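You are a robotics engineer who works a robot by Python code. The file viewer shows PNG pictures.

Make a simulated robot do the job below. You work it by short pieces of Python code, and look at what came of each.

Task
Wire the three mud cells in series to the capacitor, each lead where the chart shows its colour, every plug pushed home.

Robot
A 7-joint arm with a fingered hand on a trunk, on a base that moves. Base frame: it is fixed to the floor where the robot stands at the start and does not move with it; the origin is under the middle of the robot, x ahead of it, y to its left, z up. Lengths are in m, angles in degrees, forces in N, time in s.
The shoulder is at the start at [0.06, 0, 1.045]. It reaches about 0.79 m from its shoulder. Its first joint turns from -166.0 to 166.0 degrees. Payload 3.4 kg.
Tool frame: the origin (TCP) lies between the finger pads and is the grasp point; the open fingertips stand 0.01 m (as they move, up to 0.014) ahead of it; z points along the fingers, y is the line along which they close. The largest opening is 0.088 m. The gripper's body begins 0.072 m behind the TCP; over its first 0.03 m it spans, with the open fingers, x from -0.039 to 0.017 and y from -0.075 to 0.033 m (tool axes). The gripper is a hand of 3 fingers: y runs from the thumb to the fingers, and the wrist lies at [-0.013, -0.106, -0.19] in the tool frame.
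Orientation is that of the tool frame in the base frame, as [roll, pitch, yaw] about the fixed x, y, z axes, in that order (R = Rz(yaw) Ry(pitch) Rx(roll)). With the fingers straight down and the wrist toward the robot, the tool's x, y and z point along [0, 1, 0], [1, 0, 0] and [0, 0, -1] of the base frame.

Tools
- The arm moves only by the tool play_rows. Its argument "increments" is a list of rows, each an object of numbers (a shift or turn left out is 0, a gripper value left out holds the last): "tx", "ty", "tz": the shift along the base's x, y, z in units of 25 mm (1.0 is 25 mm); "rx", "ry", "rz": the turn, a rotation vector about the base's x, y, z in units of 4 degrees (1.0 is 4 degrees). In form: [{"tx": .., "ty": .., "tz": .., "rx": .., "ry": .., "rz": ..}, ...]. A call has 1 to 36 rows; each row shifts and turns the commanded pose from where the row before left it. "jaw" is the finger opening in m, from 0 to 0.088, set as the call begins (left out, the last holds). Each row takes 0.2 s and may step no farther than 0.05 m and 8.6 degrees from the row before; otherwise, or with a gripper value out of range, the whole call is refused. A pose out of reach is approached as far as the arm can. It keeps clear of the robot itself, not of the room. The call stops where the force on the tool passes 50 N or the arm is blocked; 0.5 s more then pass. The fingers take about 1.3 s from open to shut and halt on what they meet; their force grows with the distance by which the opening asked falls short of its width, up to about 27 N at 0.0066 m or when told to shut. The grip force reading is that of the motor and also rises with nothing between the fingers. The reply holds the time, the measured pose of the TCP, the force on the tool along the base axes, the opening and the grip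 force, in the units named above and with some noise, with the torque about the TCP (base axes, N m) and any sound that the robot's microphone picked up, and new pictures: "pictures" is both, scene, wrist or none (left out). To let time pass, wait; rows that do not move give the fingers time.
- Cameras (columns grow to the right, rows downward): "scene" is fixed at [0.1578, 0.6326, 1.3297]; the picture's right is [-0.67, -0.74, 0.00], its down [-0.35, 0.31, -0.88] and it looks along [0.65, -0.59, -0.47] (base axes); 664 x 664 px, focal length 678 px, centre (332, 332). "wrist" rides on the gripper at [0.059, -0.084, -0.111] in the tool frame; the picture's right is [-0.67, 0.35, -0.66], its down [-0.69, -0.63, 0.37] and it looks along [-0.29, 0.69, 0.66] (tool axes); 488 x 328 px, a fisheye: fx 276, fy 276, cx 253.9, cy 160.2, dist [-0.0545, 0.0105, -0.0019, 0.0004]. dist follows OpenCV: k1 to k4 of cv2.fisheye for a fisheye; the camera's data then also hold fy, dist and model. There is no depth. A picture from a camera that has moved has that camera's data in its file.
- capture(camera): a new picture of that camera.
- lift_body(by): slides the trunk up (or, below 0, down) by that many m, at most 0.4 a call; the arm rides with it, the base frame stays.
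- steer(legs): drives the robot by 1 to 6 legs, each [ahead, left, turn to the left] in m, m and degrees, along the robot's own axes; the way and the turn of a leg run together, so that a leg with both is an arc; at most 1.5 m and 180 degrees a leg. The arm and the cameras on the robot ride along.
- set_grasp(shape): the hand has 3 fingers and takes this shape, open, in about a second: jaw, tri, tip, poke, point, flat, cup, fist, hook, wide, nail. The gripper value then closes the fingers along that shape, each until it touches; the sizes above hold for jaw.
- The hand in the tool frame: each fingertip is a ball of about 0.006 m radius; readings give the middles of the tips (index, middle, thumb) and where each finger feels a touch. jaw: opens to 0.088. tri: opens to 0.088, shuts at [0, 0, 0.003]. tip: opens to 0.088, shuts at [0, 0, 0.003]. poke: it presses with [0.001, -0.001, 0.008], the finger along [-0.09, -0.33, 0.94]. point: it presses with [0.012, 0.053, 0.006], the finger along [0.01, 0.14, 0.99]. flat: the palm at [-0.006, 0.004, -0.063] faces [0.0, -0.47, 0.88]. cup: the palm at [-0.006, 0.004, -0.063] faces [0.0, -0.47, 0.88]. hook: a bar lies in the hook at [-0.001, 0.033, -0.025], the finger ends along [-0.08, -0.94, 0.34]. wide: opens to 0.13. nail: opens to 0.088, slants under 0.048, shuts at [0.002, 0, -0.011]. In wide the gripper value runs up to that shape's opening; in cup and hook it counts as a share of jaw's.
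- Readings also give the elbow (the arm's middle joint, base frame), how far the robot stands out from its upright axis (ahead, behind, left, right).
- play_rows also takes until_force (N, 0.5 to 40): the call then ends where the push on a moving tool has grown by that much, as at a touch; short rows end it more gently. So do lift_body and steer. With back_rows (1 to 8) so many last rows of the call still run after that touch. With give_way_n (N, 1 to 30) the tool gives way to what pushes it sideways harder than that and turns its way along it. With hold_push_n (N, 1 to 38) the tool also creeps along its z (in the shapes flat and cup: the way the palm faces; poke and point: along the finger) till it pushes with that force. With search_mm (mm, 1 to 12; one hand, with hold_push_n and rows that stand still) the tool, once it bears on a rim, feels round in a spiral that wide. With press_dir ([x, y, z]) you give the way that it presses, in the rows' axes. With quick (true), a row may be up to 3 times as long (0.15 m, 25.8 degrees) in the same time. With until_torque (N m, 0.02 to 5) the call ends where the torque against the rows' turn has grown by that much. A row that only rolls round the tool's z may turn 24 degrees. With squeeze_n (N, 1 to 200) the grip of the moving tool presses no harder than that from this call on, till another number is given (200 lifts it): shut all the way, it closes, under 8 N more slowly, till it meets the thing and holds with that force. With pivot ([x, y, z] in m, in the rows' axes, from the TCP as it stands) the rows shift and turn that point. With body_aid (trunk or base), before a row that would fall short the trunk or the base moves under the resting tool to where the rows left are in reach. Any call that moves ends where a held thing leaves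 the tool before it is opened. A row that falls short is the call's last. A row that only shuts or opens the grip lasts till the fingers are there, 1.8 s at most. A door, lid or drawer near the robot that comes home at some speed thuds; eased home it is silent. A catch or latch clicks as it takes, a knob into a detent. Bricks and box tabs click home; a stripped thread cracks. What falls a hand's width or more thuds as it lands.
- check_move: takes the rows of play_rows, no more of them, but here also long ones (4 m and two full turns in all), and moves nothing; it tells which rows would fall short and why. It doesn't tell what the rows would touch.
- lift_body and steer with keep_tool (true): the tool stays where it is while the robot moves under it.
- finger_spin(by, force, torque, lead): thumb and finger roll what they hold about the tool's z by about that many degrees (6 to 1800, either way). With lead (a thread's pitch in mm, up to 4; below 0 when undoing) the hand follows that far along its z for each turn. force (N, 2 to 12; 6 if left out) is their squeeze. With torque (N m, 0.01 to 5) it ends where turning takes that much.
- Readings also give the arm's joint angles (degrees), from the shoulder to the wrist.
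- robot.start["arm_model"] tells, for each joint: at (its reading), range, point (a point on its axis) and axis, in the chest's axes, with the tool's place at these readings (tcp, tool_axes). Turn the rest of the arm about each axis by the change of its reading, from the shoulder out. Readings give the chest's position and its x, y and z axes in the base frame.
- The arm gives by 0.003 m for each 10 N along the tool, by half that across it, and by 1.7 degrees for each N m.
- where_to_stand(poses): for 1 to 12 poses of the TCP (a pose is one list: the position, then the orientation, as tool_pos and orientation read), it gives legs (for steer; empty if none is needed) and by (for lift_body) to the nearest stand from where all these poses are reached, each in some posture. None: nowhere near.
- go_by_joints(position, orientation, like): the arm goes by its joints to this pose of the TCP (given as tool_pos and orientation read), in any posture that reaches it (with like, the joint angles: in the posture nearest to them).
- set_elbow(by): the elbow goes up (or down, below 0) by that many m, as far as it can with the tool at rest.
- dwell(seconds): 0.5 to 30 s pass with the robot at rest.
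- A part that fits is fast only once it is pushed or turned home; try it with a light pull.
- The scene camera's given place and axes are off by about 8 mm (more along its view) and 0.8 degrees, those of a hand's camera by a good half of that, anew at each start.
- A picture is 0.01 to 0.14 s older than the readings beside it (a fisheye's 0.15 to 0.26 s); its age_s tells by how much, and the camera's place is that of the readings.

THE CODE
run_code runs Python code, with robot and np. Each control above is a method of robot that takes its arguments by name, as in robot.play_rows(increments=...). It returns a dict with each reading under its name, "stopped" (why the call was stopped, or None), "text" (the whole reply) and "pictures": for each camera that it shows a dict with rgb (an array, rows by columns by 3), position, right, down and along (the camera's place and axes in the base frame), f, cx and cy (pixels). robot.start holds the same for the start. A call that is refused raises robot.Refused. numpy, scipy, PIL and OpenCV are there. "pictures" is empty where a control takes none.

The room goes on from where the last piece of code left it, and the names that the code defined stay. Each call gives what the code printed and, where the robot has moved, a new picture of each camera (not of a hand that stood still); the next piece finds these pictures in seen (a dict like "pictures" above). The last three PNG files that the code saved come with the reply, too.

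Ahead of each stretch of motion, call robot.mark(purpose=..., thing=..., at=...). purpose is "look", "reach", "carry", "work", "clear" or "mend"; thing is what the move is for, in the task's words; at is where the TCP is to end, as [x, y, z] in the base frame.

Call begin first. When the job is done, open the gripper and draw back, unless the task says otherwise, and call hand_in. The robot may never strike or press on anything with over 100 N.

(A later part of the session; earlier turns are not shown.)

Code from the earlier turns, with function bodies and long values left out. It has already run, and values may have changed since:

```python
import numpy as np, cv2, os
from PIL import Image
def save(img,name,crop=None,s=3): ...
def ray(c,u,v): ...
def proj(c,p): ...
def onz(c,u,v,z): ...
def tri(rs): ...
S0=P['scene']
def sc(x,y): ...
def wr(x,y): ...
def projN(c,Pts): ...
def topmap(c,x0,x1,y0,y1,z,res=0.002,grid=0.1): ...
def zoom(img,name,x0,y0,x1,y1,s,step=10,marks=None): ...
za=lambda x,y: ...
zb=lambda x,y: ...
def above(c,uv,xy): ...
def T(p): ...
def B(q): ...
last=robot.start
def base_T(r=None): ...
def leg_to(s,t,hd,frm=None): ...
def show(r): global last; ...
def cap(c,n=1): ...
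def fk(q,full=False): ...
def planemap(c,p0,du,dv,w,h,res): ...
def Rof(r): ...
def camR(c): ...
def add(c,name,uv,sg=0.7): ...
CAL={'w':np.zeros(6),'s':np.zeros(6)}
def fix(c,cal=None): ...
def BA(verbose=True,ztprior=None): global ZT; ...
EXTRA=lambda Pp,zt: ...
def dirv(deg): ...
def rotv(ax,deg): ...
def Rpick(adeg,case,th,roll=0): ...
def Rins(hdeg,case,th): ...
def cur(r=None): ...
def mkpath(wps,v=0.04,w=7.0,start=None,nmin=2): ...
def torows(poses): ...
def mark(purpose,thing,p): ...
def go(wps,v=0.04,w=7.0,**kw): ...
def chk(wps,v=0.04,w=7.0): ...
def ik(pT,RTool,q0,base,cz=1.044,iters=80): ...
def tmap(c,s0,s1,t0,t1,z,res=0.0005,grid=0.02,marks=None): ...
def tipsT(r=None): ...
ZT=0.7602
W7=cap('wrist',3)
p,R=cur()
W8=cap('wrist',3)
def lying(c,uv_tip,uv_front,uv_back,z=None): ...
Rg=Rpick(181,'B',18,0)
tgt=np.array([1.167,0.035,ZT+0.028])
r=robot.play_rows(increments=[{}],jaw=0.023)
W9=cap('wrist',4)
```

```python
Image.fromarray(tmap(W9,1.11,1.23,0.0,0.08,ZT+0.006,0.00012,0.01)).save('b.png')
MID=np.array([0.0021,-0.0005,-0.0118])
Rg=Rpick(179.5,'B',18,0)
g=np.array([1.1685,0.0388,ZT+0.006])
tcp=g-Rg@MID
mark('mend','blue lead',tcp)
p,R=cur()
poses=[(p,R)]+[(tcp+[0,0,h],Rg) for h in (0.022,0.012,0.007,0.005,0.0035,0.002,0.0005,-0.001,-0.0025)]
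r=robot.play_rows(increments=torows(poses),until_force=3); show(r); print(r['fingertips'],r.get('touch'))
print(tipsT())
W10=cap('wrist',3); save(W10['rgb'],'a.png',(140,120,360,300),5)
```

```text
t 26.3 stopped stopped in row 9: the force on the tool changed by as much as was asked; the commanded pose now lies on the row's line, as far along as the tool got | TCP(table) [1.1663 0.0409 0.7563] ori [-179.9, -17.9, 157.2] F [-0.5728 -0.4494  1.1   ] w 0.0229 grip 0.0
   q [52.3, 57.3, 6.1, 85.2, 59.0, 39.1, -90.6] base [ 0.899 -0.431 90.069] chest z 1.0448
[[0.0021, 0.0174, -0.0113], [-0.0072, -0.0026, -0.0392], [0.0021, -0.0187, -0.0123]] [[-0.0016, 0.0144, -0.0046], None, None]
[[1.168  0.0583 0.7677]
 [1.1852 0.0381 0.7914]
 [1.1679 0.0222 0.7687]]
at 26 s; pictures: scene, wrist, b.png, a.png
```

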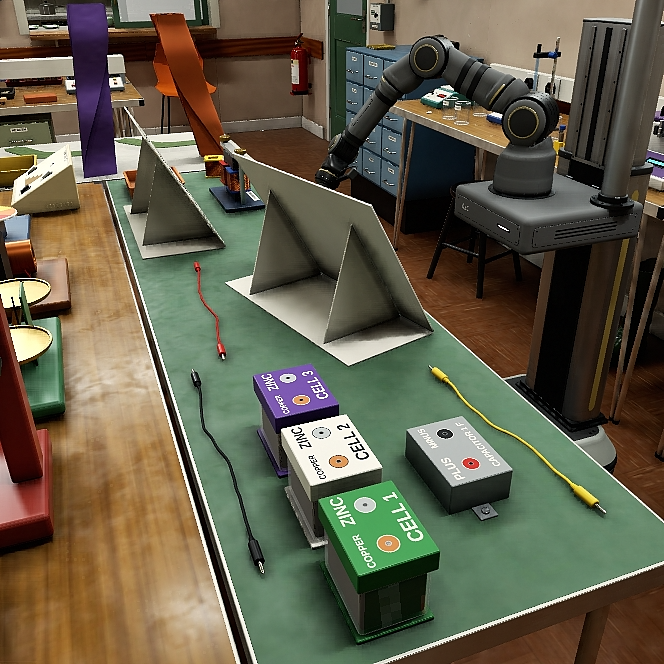

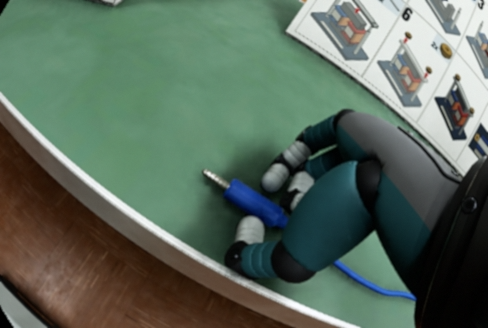

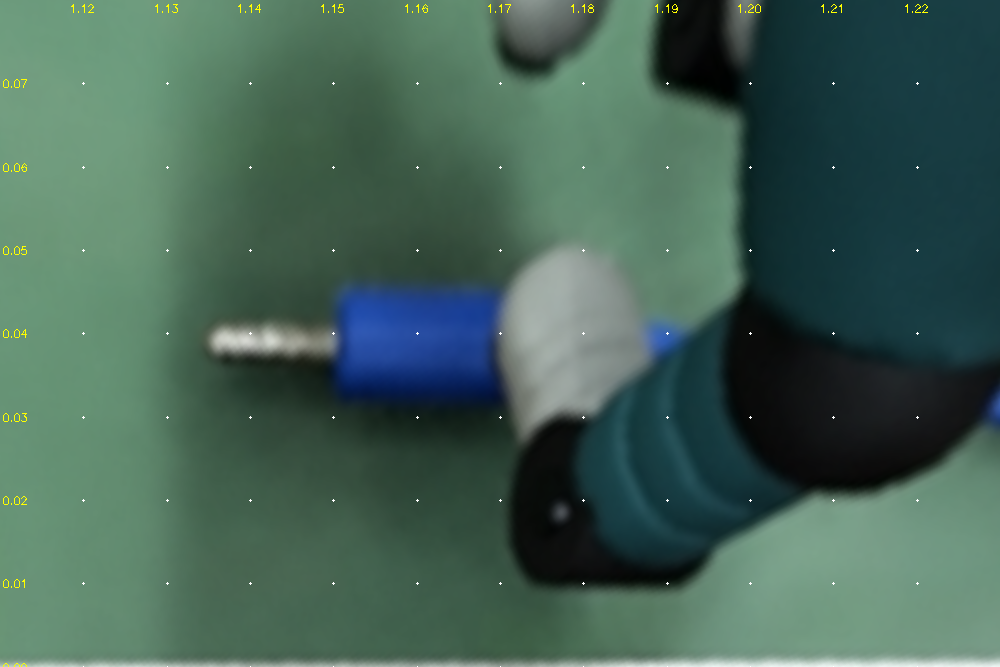

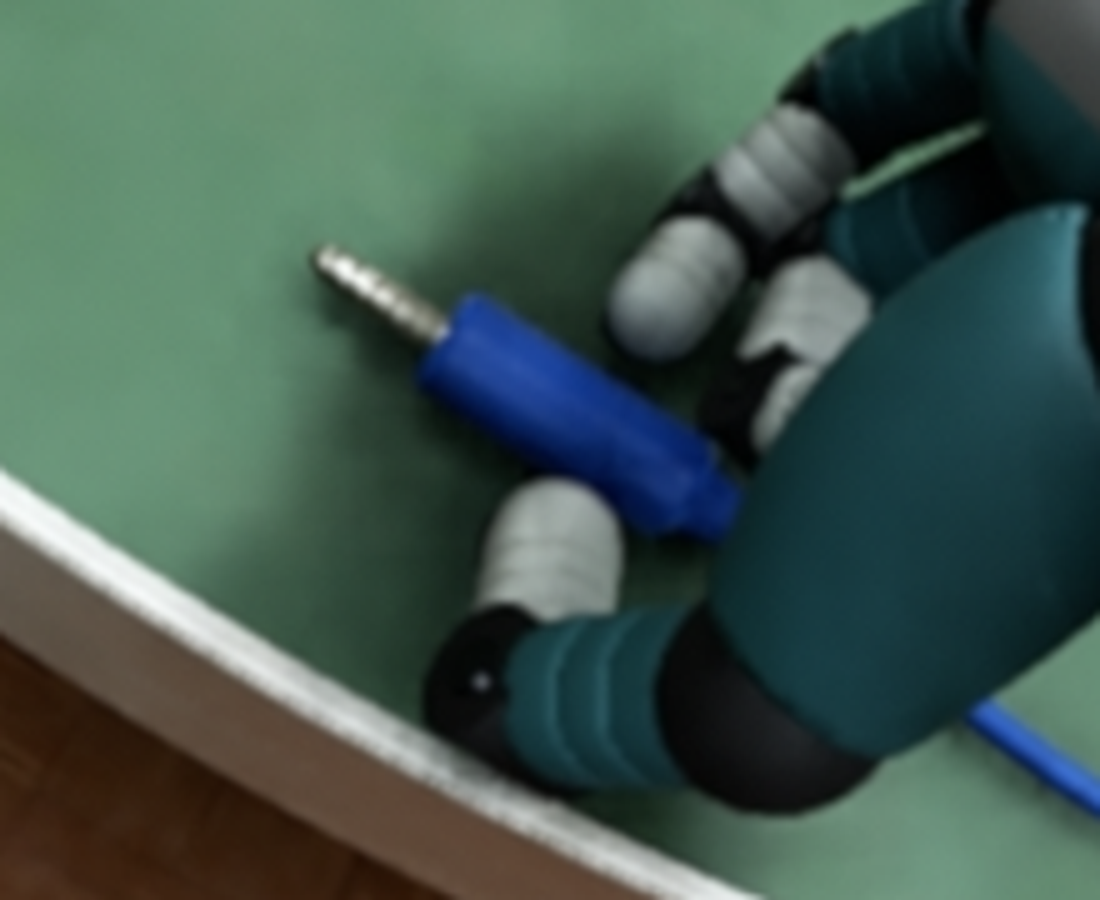

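```python
r=robot.play_rows(increments=[{}]*5,jaw=0.0,squeeze_n=5,hold_push_n=3,press_dir=[0,0,-1]); show(r); print(r['text'])
print(tipsT())
W11=cap('wrist',3); save(W11['rgb'],'a.png',(140,120,360,300),5)
```

```text
t 28.2 stopped None | TCP(table) [1.1665 0.0407 0.756 ] ori [-180.0, -17.9, 157.3] F [-0.9501  0.4767  4.1   ] w 0.0071 grip 5.2
   q [52.4, 57.4, 6.2, 85.1, 59.1, 39.1, -90.7] base [ 0.899 -0.431 90.069] chest z 1.0449
t: 28.2
tool_pos: [1.393, -0.446, 0.756]
orientation: [-180.0, -17.9, 157.3]
wrist_force: [-0.7, 0.8, 4.1]
mean force: [0.18, 0.15, 2.84]
ft_torque: [0.01, -0.01, 0.02]
width: 0.0071
grip_force: 5.2
shape: nail
fingertips: [[0.0029, 0.0077, -0.0094], [-0.0072, -0.0036, -0.0458], [0.0019, -0.0121, -0.0118]]
touch: [[0.001, 0.0074, -0.0088], -, [0.0017, -0.0077, -0.0112]]
joint angles: [52.4, 57.4, 6.2, 85.1, 59.1, 39.1, -90.7]
elbow: [1.221, -0.6589, 1.156]
joints allow a turn about the tool's z of: [150.0, -50.0]
trunk travel left (down, up): [-0.518, 0.072]
robot x, y, heading: [0.9673, -0.7822, 67.9]
stands out: [0.516, 0.265, 0.27, 0.386]
chest position: [0.9688, -0.7857, 1.0449]
chest axes: [[0.374, 0.9274, 0.0005], [-0.9274, 0.374, 0.0001], [-0.0001, -0.0005, 1.0]]
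[[1.1667 0.0484 0.7658]
 [1.1874 0.0369 0.7974]
 [1.1682 0.0286 0.7678]]
at 28 s; pictures: scene, wrist, a.png
```

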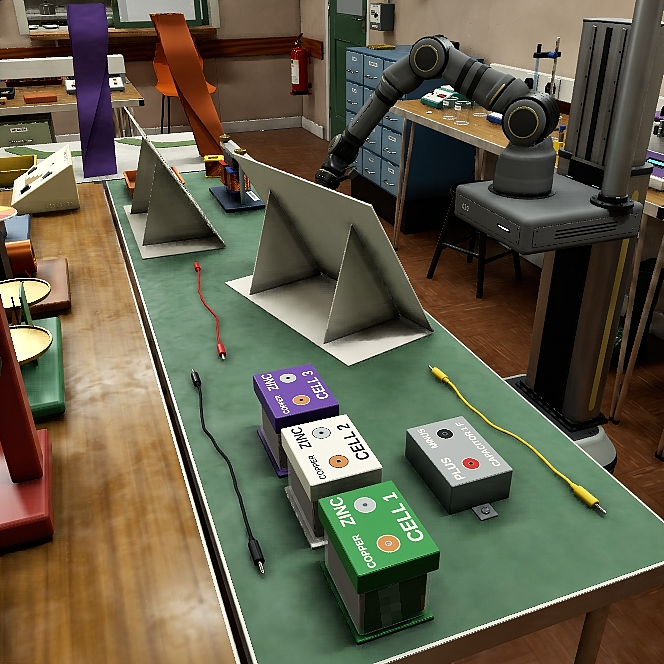

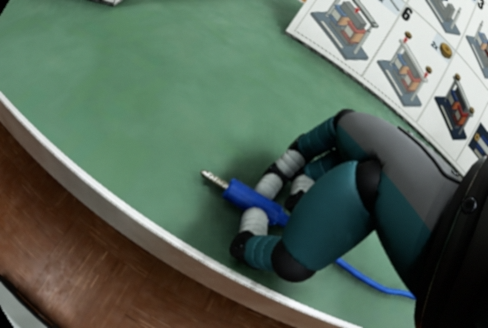

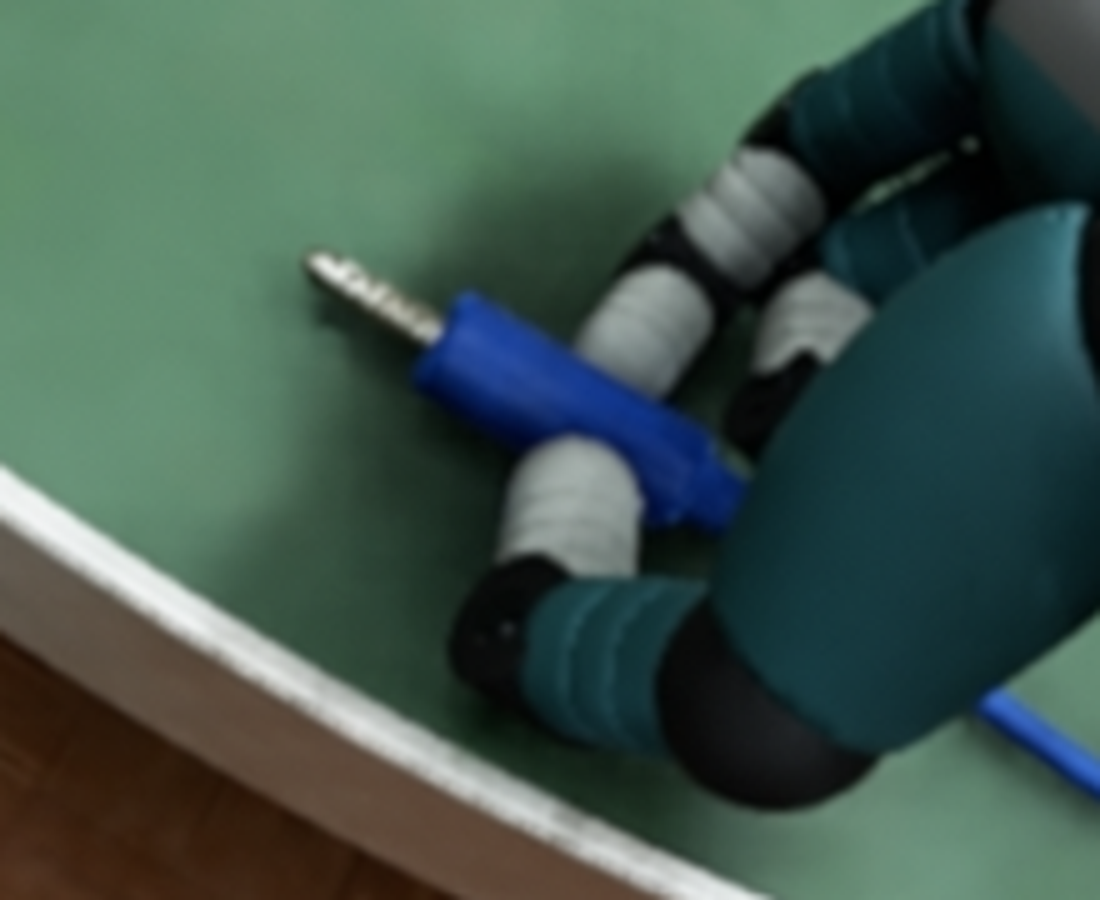

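```python
p,R=cur()
mark('carry','blue lead',p+[0,0,0.04])
r=robot.play_rows(increments=[{'tz':0.15},{'tz':0.3},{'tz':0.32},{'tz':0.32},{'tz':0.32},{'tz':0.2}]); show(r); print(r['fingertips'],r.get('touch'))
W12=cap('wrist',3); save(W12['rgb'],'a.png',(140,120,360,300),5)
```

```text
t 29.8 stopped None | TCP(table) [1.1651 0.0401 0.7946] ori [-179.9, -18.1, 157.0] F [ 0.2264 -0.5556 -1.    ] w 0.0068 grip 2.7
   q [51.5, 51.1, 5.0, 87.7, 57.1, 41.4, -86.2] base [ 0.899 -0.431 90.069] chest z 1.0448
[[0.0029, 0.0077, -0.0094], [-0.0072, -0.0036, -0.0458], [0.0019, -0.0121, -0.0118]] [[0.0018, 0.0045, -0.01], None, [0.0021, -0.0067, -0.0123]]
at 30 s; pictures: scene, wrist, a.png
```

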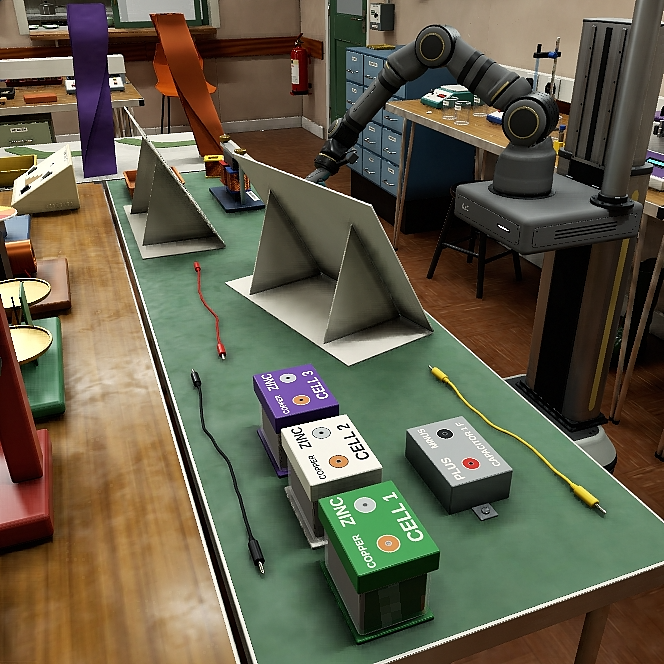

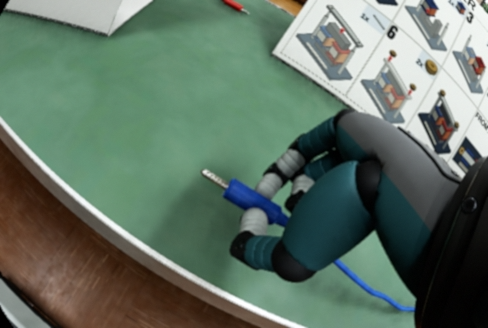

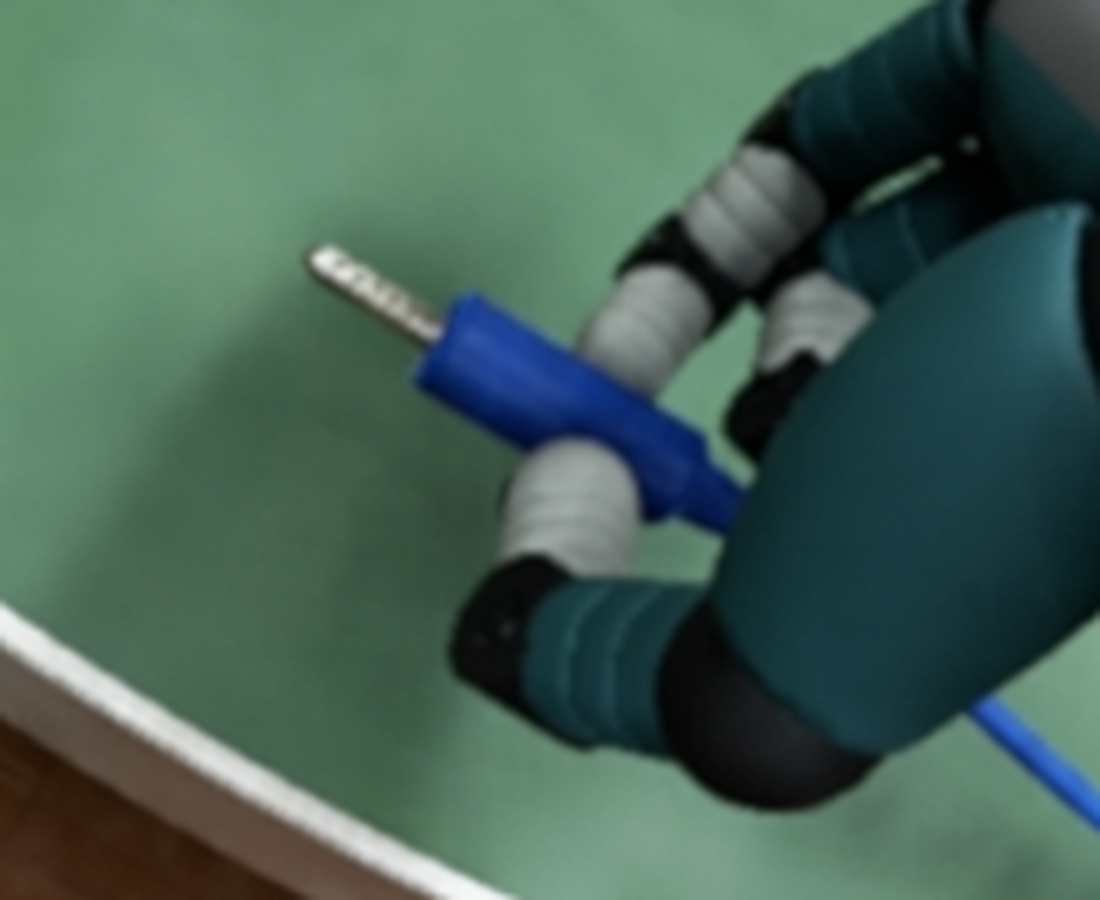

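```python
r=robot.play_rows(increments=[{}]*3,jaw=0.0,squeeze_n=12); show(r); print(r['fingertips'],r.get('touch'))
W13=cap('wrist',3); save(W13['rgb'],'a.png',(140,120,360,300),5)
```

```text
t 30.5 stopped None | TCP(table) [1.1652 0.0402 0.7945] ori [-179.8, -17.9, 157.1] F [-0.0755  0.1852  0.    ] w 0.0067 grip 5.8
   q [51.5, 51.1, 5.0, 87.7, 57.0, 41.4, -86.2] base [ 0.899 -0.431 90.069] chest z 1.0448
[[0.0029, 0.0077, -0.0094], [-0.0069, -0.0026, -0.0471], [0.0019, -0.0121, -0.0118]] [[0.0037, 0.0038, -0.0099], None, [0.0022, -0.0077, -0.0122]]
at 30 s; pictures: scene, wrist, a.png
```

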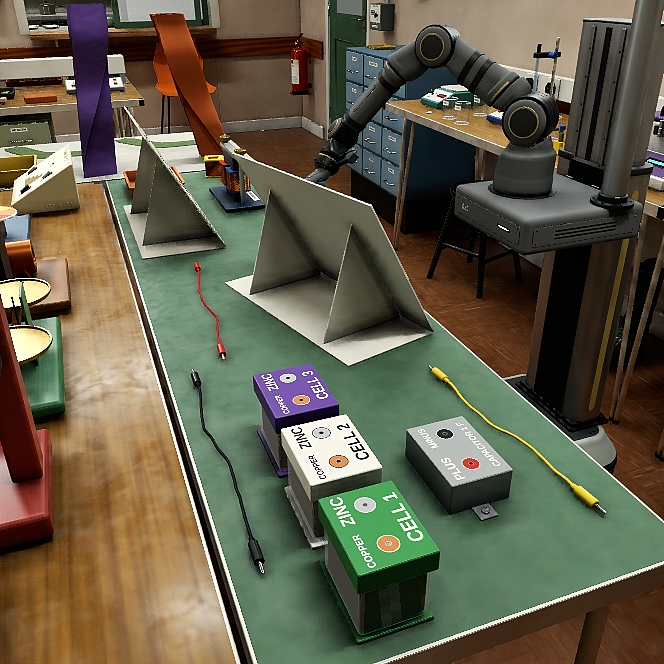

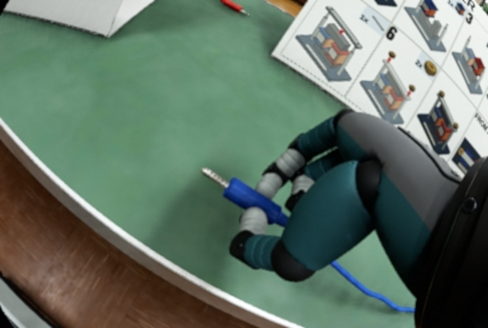

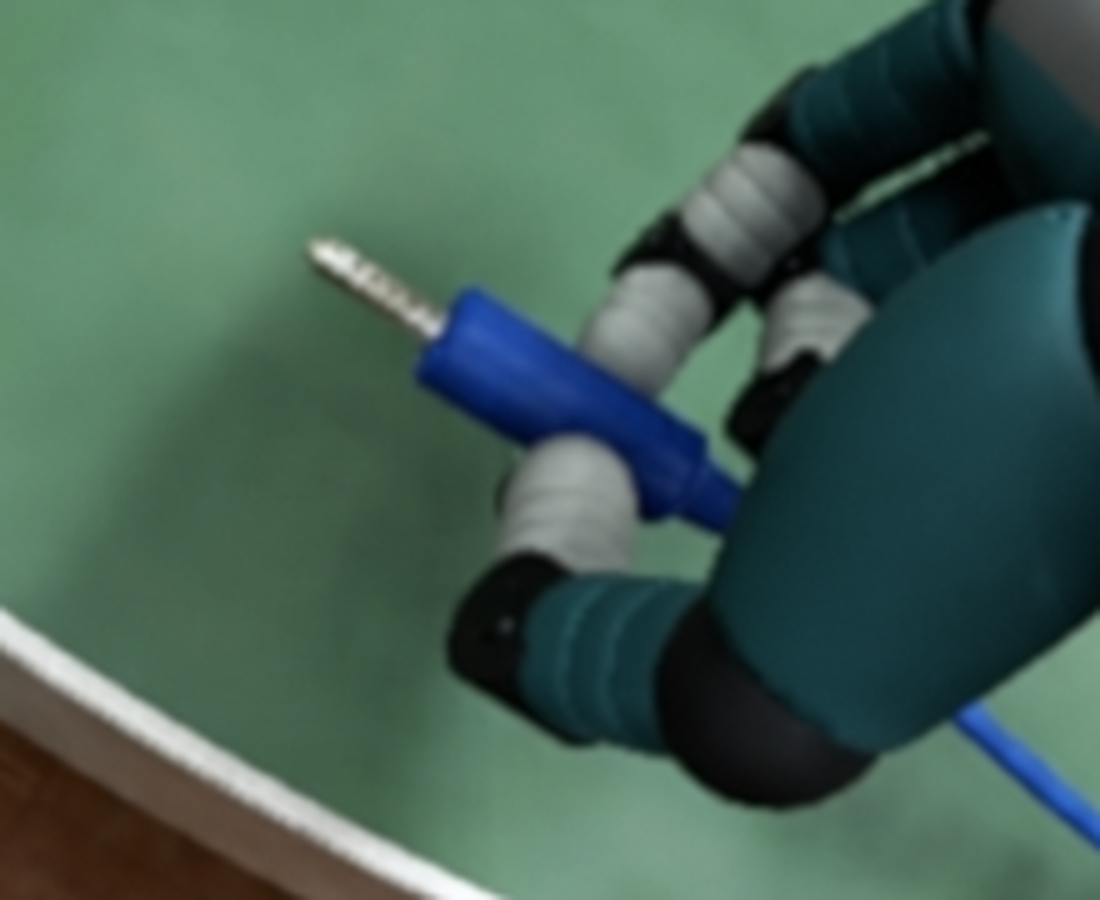

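```python
r=robot.play_rows(increments=[{}]*4,jaw=0.0,squeeze_n=24); show(r); print(r['fingertips'],r.get('touch'))
W14=cap('wrist',3)
r=robot.dwell(seconds=1.0); show(r); print(r['fingertips'],r.get('touch'))
W15=cap('wrist',3)
Image.fromarray(np.vstack([np.hstack([zoom(c['rgb'],None,190,150,310,250,5) for c in cc]) for cc in ((W12,W13),(W14,W15))])).save('a.png')
```

```text
t 31.3 stopped None | TCP(table) [1.1652 0.0402 0.7945] ori [-179.8, -17.9, 157.1] F [ 0.0137  0.7615 -1.    ] w 0.0062 grip 11.1
   q [51.5, 51.1, 5.0, 87.7, 57.0, 41.4, -86.2] base [ 0.899 -0.431 90.069] chest z 1.0448
[[0.003, 0.0074, -0.0112], [-0.0075, -0.003, -0.0491], [0.0022, -0.0109, -0.0119]] [[0.0028, 0.0038, -0.0104], None, [0.0016, -0.0067, -0.0119]]
t 32.3 stopped None | TCP(table) [1.1652 0.0402 0.7945] ori [-179.8, -17.9, 157.1] F [-0.0206  0.3156  0.3   ] w 0.0062 grip 10.7
   q [51.5, 51.1, 5.0, 87.7, 57.0, 41.4, -86.2] base [ 0.899 -0.431 90.069] chest z 1.0448
[[0.003, 0.0074, -0.0112], [-0.0075, -0.003, -0.0491], [0.0022, -0.0109, -0.0119]] [[0.0029, 0.004, -0.0108], None, [0.0023, -0.0074, -0.0113]]
at 32 s; pictures: scene, wrist, a.png
```

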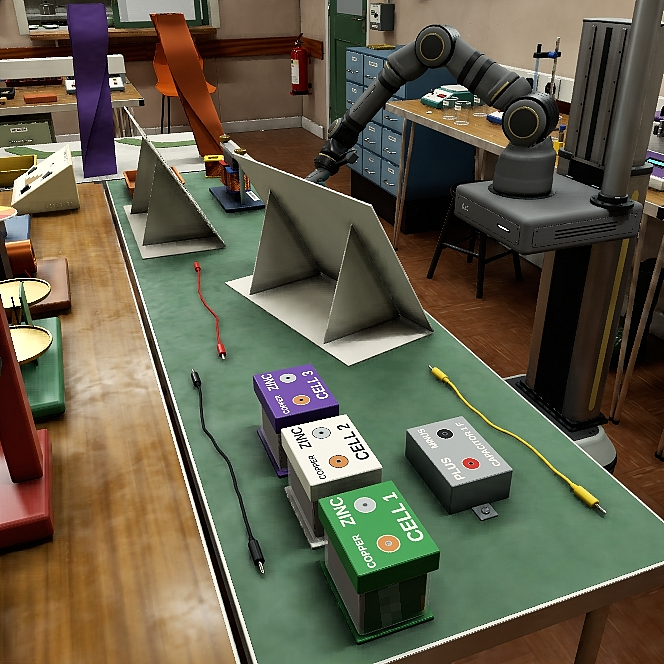

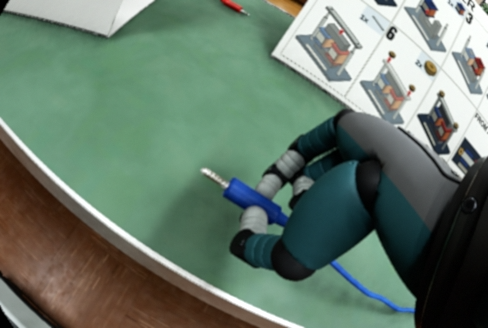

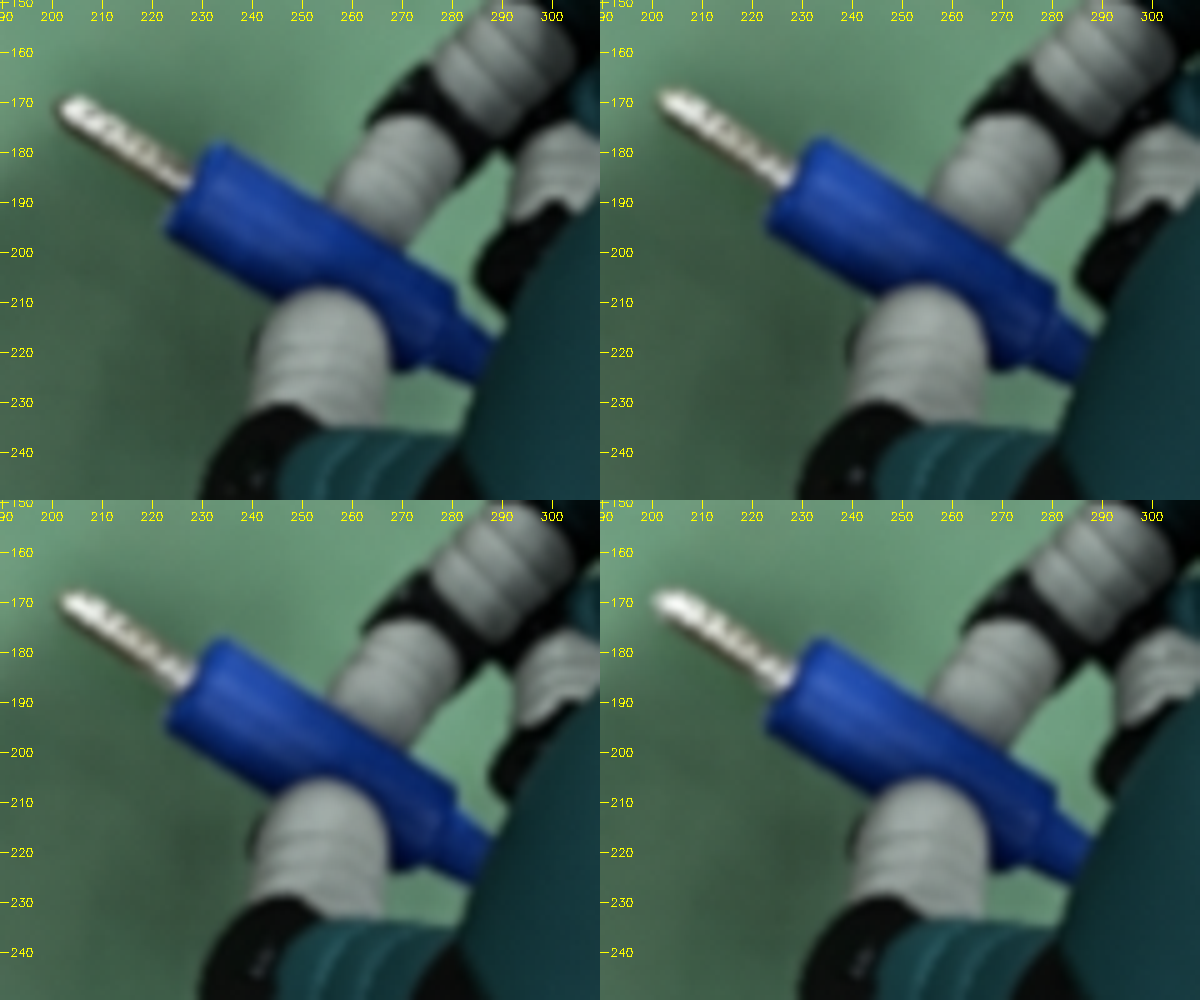

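```python
p,R=cur()
tgt=np.array([1.04,-0.005,1.15])
mark('carry','blue lead',tgt)
wp=[(np.array([1.16,0.035,0.93]),R),(np.array([1.12,0.02,1.10]),R),(tgt,R)]
chk(wp,v=0.03)
r=go(wp,v=0.03); print(r['fingertips'],r.get('touch'))
W16=cap('wrist',1); S16=cap('scene',1)
zoom(S16['rgb'],'a.png',260,0,480,260,4,20)
zoom(W16['rgb'],'b.png',190,150,310,250,5);
```

```text
16 every row is in reach
fingertips at the last pose, as now bent (base frame): [[1.264, -0.434, 1.161], [1.28, -0.451, 1.195], [1.258, -0.452, 1.162]]
t 36.4 stopped None | TCP(table) [ 1.0402 -0.0063  1.1496] ori [-179.9, -17.9, 157.2] F [ 0.6174 -0.7203  0.1   ] w 0.0052 grip 10.8
   q [40.2, -2.5, 1.2, 95.1, 37.1, 69.3, -39.9] base [ 0.899 -0.431 90.069] chest z 1.0448
   rows 16 err mm [-0.2  1.3  0.4] deg 0.12
[[0.0049, 0.0074, -0.0104], [-0.0075, -0.003, -0.0491], [0.0022, -0.0109, -0.0119]] [[0.0044, 0.0042, -0.0101], None, [0.0026, -0.007, -0.0121]]
at 37 s; pictures: scene, wrist, a.png, b.png
```

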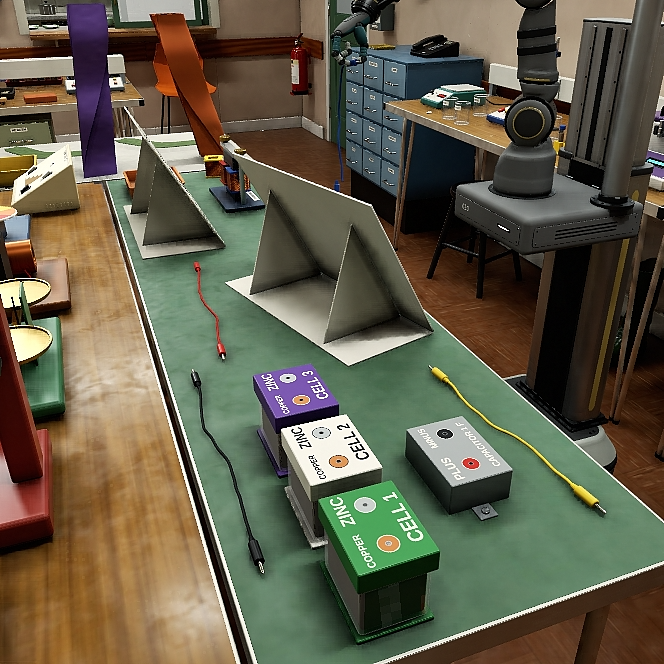

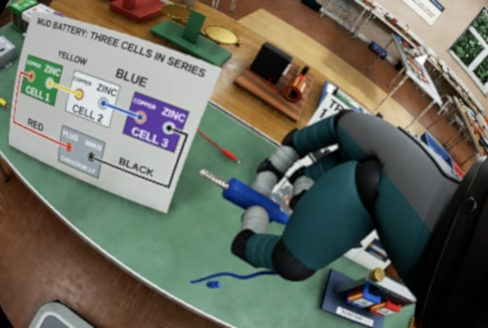

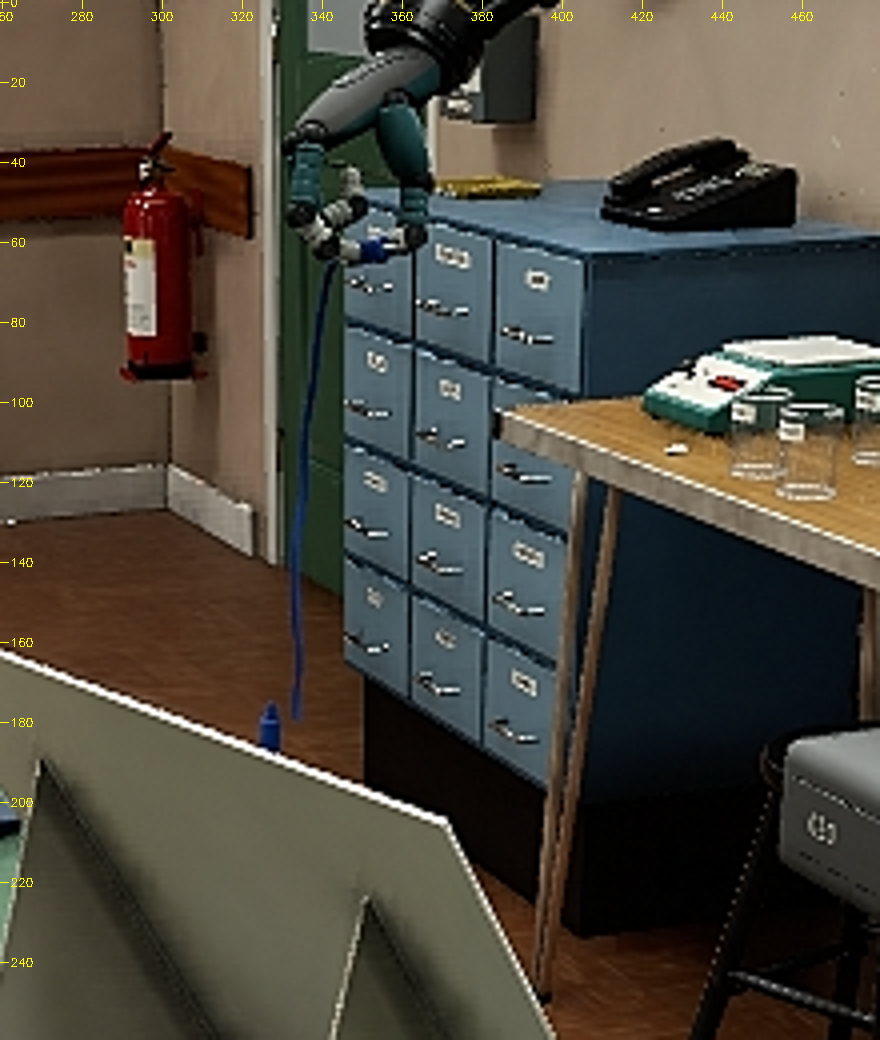

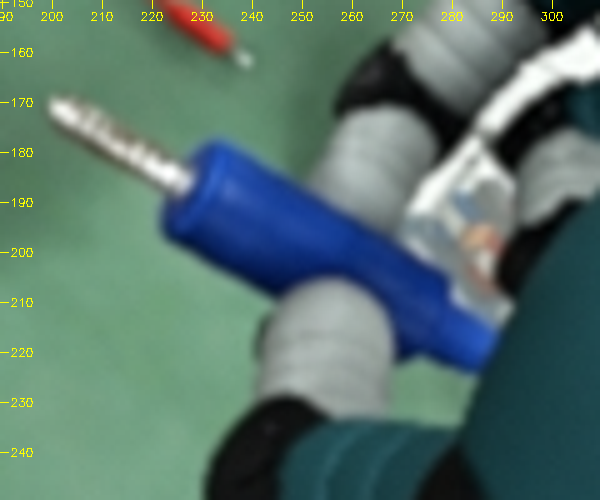

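```python
W17=cap('wrist',1); S17=cap('scene',1)
Image.fromarray(np.hstack([zoom(c['rgb'],None,190,150,310,250,5) for c in (W15,W17)])).save('a.png')
zoom(S17['rgb'],'b.png',260,0,480,260,3,20)
S0f=fix(S0)
SOCK0=dict(c1cu=za(593,773),c1zn=za(500,619),c2cu=za(395,445),c2zn=za(325,331),c3cu=za(245,200),c3zn=za(192,112),plus=za(924,454),minus=za(820,334))
b=onz(S0f,*za(841,657),ZT); print('cap',T(above(S0f,za(847,547),b)))
b=onz(S0f,*za(1074,589),ZT); print('cap',T(above(S0f,za(1090,483),b)))
b=onz(S0f,*za(470,1176),ZT); print('c1',T(above(S0f,za(472,908),b)))
b=onz(S0f,*za(775,1077),ZT); print('c1',T(above(S0f,za(799,806),b)))
SK={}
for n,uv in SOCK0.items():
    SK[n]=T(onz(S0f,*uv,ZT+(0.040 if n in('plus','minus') else 0.090))); print(n,SK[n])
for n,uv in [('redtip',zb(175,916)),('redback',zb(160,855)),('red2',zb(68,540)),('blk2',zb(64,995)),('blk1',za(66,805))]: print(n,T(onz(S0f,*uv,ZT+0.006)))
q0=last['joint angles']
for base in [(0.25,-0.3,90),(0.25,-0.22,90),(0.2,-0.25,90),(0.3,-0.25,90)]:
  print(base)
  for n,h in [('c3cu',30),('c3cu',60),('c3cu',80),('c2zn',60),('c1cu',60),('plus',60)]:
    R=Rins(h,'B',16); q,e1,e2,pts=ik(SK[n]+[0,0,0.017]-R@MID,R,[0,50,0,80,0,30,-60],base); print('  ',n,h,q.round(0),round(e1,4),round(e2,1),'elbow',pts[3].round(2),'wrist',pts[5].round(2))
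```

```text
cap [0.1518 0.2272 0.8019]
cap [0.1514 0.1453 0.8013]
c1 [0.029  0.3963 0.8497]
c1 [0.0278 0.3149 0.8517]
c1cu [0.0554 0.3544 0.8504]
c1zn [0.1113 0.3541 0.8504]
c2cu [0.1852 0.3538 0.8504]
c2zn [0.2413 0.3539 0.8504]
c3cu [0.315  0.3539 0.8504]
c3zn [0.3712 0.3536 0.8504]
plus [0.1818 0.1835 0.8004]
minus [0.2464 0.1831 0.8004]
redtip [0.5963 0.396  0.7664]
redback [0.6497 0.3904 0.7664]
red2 [1.0172 0.3597 0.7664]
blk2 [0.5516 0.4501 0.7664]
blk1 [0.1711 0.4558 0.7664]
(0.25, -0.3, 90)
   c3cu 30 [-48.  76. -58.  96.  33. -26. -43.] 0.0 0.0 elbow [ 0.08 -0.05  1.09] wrist [0.22 0.18 0.93]
   c3cu 60 [ 18.  50.   9. 101. -25. -48. -74.] 0.0 0.0 elbow [ 0.31 -0.03  1.18] wrist [0.32 0.16 0.93]
   c3cu 80 [  65.   83.   64.   92. -101.  -14.  -64.] 0.0001 0.0 elbow [ 0.47 -0.1   1.06] wrist [0.39 0.17 0.93]
   c2zn 60 [ -5.  49.  -5. 103. -10. -50. -71.] 0.0 0.0 elbow [ 0.23 -0.02  1.19] wrist [0.25 0.16 0.93]
   c1cu 60 [-57.  66. -42.  90.  25. -33. -58.] 0.0 0.0 elbow [ 0.05 -0.08  1.13] wrist [0.06 0.16 0.93]
   plus 60 [-29.  49. -12. 135.  11. -79. -70.] 0.0 0.0 elbow [ 0.15 -0.04  1.19] wrist [ 0.19 -0.01  0.88]
(0.25, -0.22, 90)
   c3cu 30 [-54.  64. -52. 117.  33. -39. -48.] 0.0 0.0 elbow [0.07 0.01 1.14] wrist [0.22 0.18 0.93]
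   c3cu 60 [ 17.  42.   4. 121. -24. -60. -75.] 0.0 0.0 elbow [0.31 0.03 1.22] wrist [0.32 0.16 0.93]
   c3cu 80 [ 66.  61.  47. 112. -74. -34. -78.] 0.0 0.0 elbow [ 0.46 -0.04  1.15] wrist [0.39 0.17 0.93]
   c2zn 60 [ -7.  41.  -7. 123.  -8. -62. -73.] 0.0 0.0 elbow [0.23 0.04 1.22] wrist [0.25 0.16 0.93]
   c1cu 60 [-65.  56. -38. 110.  30. -44. -63.] 0.0 0.0 elbow [ 0.05 -0.04  1.17] wrist [0.06 0.16 0.93]
   plus 60 [-32.  50.  -6. 147.  18. -93. -70.] 0.007 1.0 elbow [0.14 0.03 1.18] wrist [ 0.19 -0.01  0.88]
(0.2, -0.25, 90)
   c3cu 30 [-38.  61. -46. 110.  24. -42. -51.] 0.0 0.0 elbow [0.07 0.01 1.15] wrist [0.22 0.18 0.93]
   c3cu 60 [ 33.  47.  15. 110. -35. -52. -76.] 0.0 0.0 elbow [ 0.31 -0.01  1.2 ] wrist [0.32 0.16 0.93]
   c3cu 80 [  86.  111.   85.  100.  -64.   18. -129.] 0.0001 0.0 elbow [ 0.44 -0.14  0.95] wrist [0.39 0.17 0.93]
   c2zn 60 [  9.  44.   1. 115. -19. -57. -74.] 0.0 0.0 elbow [0.23 0.01 1.21] wrist [0.25 0.16 0.93]
   c1cu 60 [-49.  52. -30. 109.  18. -48. -65.] 0.0 0.0 elbow [ 0.04 -0.03  1.18] wrist [0.06 0.16 0.93]
   plus 60 [-14.  49.  -8. 145.  -1. -92. -74.] 0.0001 0.0 elbow [0.15 0.02 1.19] wrist [ 0.19 -0.01  0.88]
(0.3, -0.25, 90)
   c3cu 30 [-65.  78. -62. 108.  39. -23. -40.] 0.0 0.0 elbow [ 0.08 -0.05  1.08] wrist [0.22 0.18 0.93]
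   c3cu 60 [  1.  44.  -3. 116. -14. -57. -73.] 0.0 0.0 elbow [0.31 0.02 1.21] wrist [0.32 0.16 0.93]
   c3cu 80 [ 50.  57.  41. 109. -59. -39. -82.] 0.0002 0.0 elbow [ 0.47 -0.02  1.16] wrist [0.39 0.17 0.93]
   c2zn 60 [-22.  45. -15. 115.   2. -56. -70.] 0.0 0.0 elbow [0.23 0.01 1.2 ] wrist [0.25 0.16 0.93]
   c1cu 60 [-74.  70. -51.  96.  37. -29. -56.] 0.0001 0.0 elbow [ 0.07 -0.1   1.11] wrist [0.06 0.16 0.93]
   plus 60 [-48.  49. -13. 140.  28. -80. -67.] 0.0 0.0 elbow [ 0.14 -0.04  1.19] wrist [ 0.19 -0.01  0.88]
at 40 s; pictures: a.png, b.png
```

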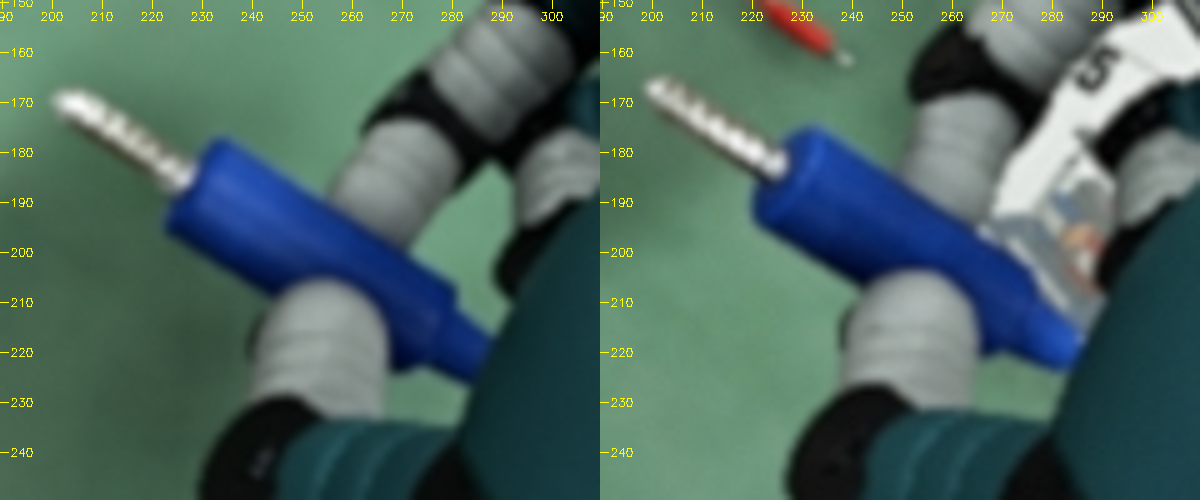

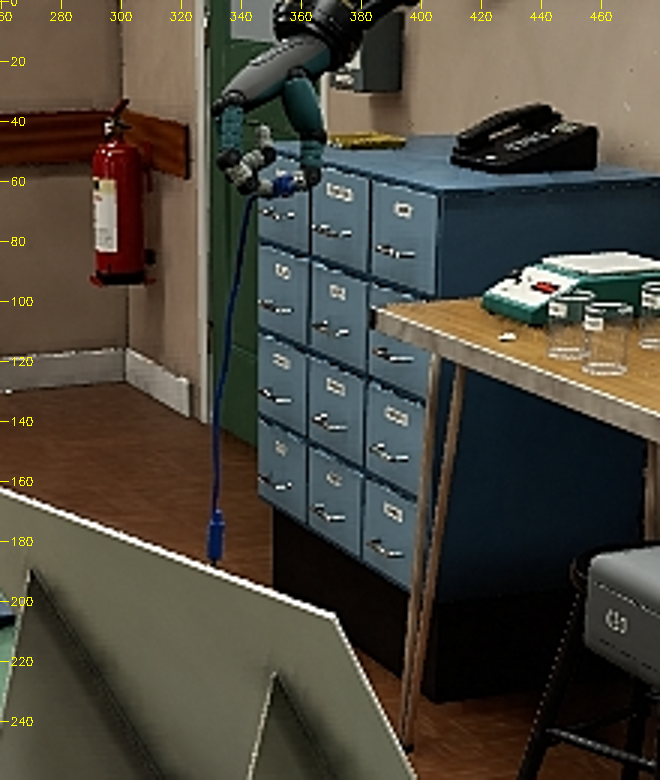

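```python
r=robot.play_rows(increments=[{}]*2,jaw=0.0,squeeze_n=8,pictures='wrist'); show(r); print(r['fingertips'],r.get('touch'))
W18=r['pictures']['wrist']
r=robot.play_rows(increments=[{}]*5,pictures='wrist'); show(r); print(r['fingertips'],r.get('touch'))
W19=r['pictures']['wrist']
Image.fromarray(np.hstack([zoom(c['rgb'],None,190,150,310,250,4) for c in (W17,W18,W19)])).save('a.png')
```

```text
t 44.7 stopped None | TCP(table) [ 1.0403 -0.0063  1.1496] ori [-179.9, -17.9, 157.2] F [ 0.5008  0.0961 -0.5   ] w 0.0059 grip 4.1
   q [40.2, -2.5, 1.2, 95.1, 37.1, 69.3, -39.9] base [ 0.899 -0.431 90.069] chest z 1.0448
[[0.0026, 0.0079, -0.0101], [-0.0075, -0.003, -0.0491], [0.004, -0.0123, -0.0117]] [[0.0032, 0.0041, -0.0091], None, [0.0022, -0.0069, -0.0107]]
t 45.9 stopped None | TCP(table) [ 1.0403 -0.0063  1.1496] ori [-179.9, -17.9, 157.2] F [-0.6688  0.0514 -0.2   ] w 0.0059 grip 3.7
   q [40.2, -2.5, 1.2, 95.0, 37.1, 69.3, -39.9] base [ 0.899 -0.431 90.069] chest z 1.0448
[[0.0026, 0.0079, -0.0101], [-0.0075, -0.0023, -0.0464], [0.0034, -0.012, -0.0124]] [[0.0032, 0.0035, -0.01], None, [0.0037, -0.0069, -0.0114]]
at 46 s; pictures: scene, wrist, a.png
```

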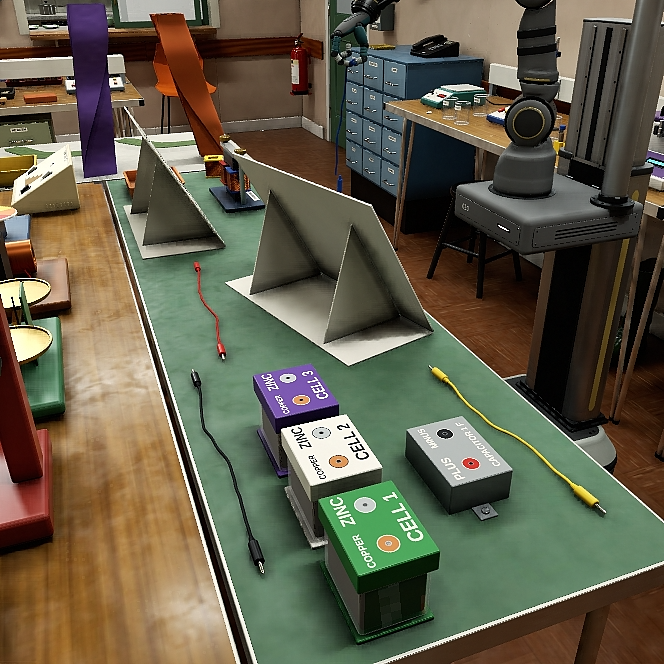

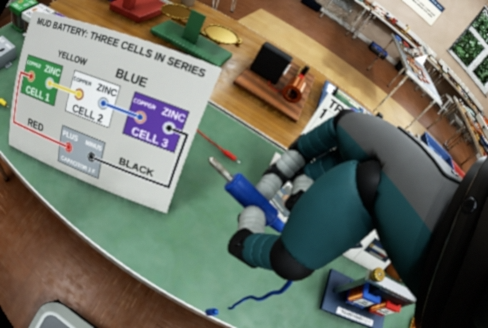

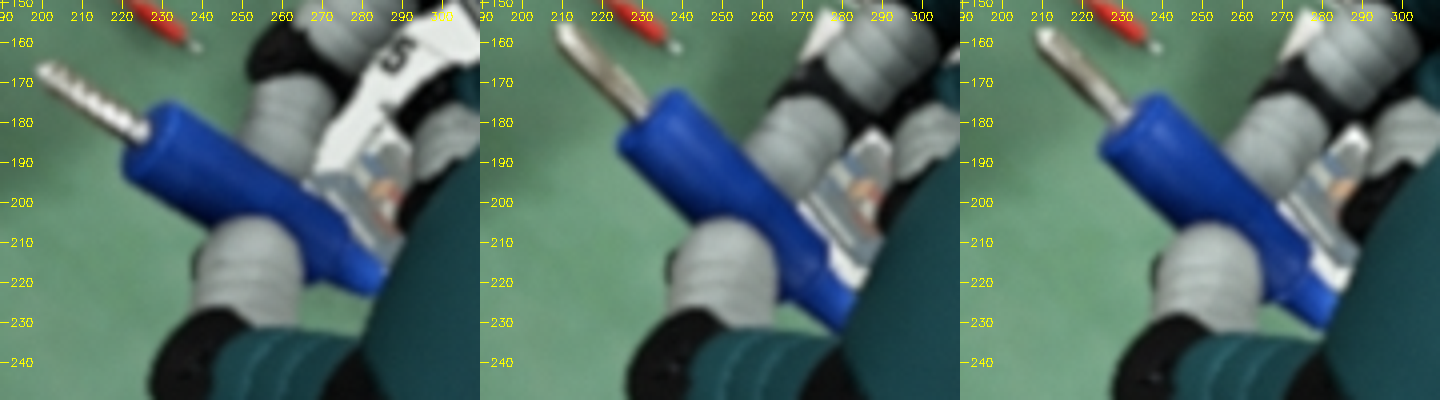

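```python
s0,t0,h0=base_T()
mark('carry','blue lead',[0.39,0.02,1.15])
r=robot.steer(legs=[leg_to(0.25,-0.41,90)]); show(r); print(r['fingertips'],r.get('touch'))
W20=cap('wrist',1); S20=cap('scene',1)
save(W20['rgb'],'a.png',None,3)
zoom(S20['rgb'],'b.png',440,60,664,400,3.5,20);
```

```text
t 49.9 stopped None | TCP(table) [0.3828 0.0148 1.1497] ori [-179.9, -18.0, 157.1] F [0.2915 0.8747 0.6   ] w 0.0058 grip 3.4
   q [40.2, -2.3, 1.2, 94.9, 37.1, 69.3, -39.9] base [ 0.244 -0.413 90.069] chest z 1.0442
[[0.0026, 0.0079, -0.0101], [-0.0075, -0.0023, -0.0464], [0.0024, -0.012, -0.0118]] [[0.0027, 0.0046, -0.009], None, [0.0019, -0.0074, -0.0104]]
at 50 s; pictures: scene, wrist, a.png, b.png
```

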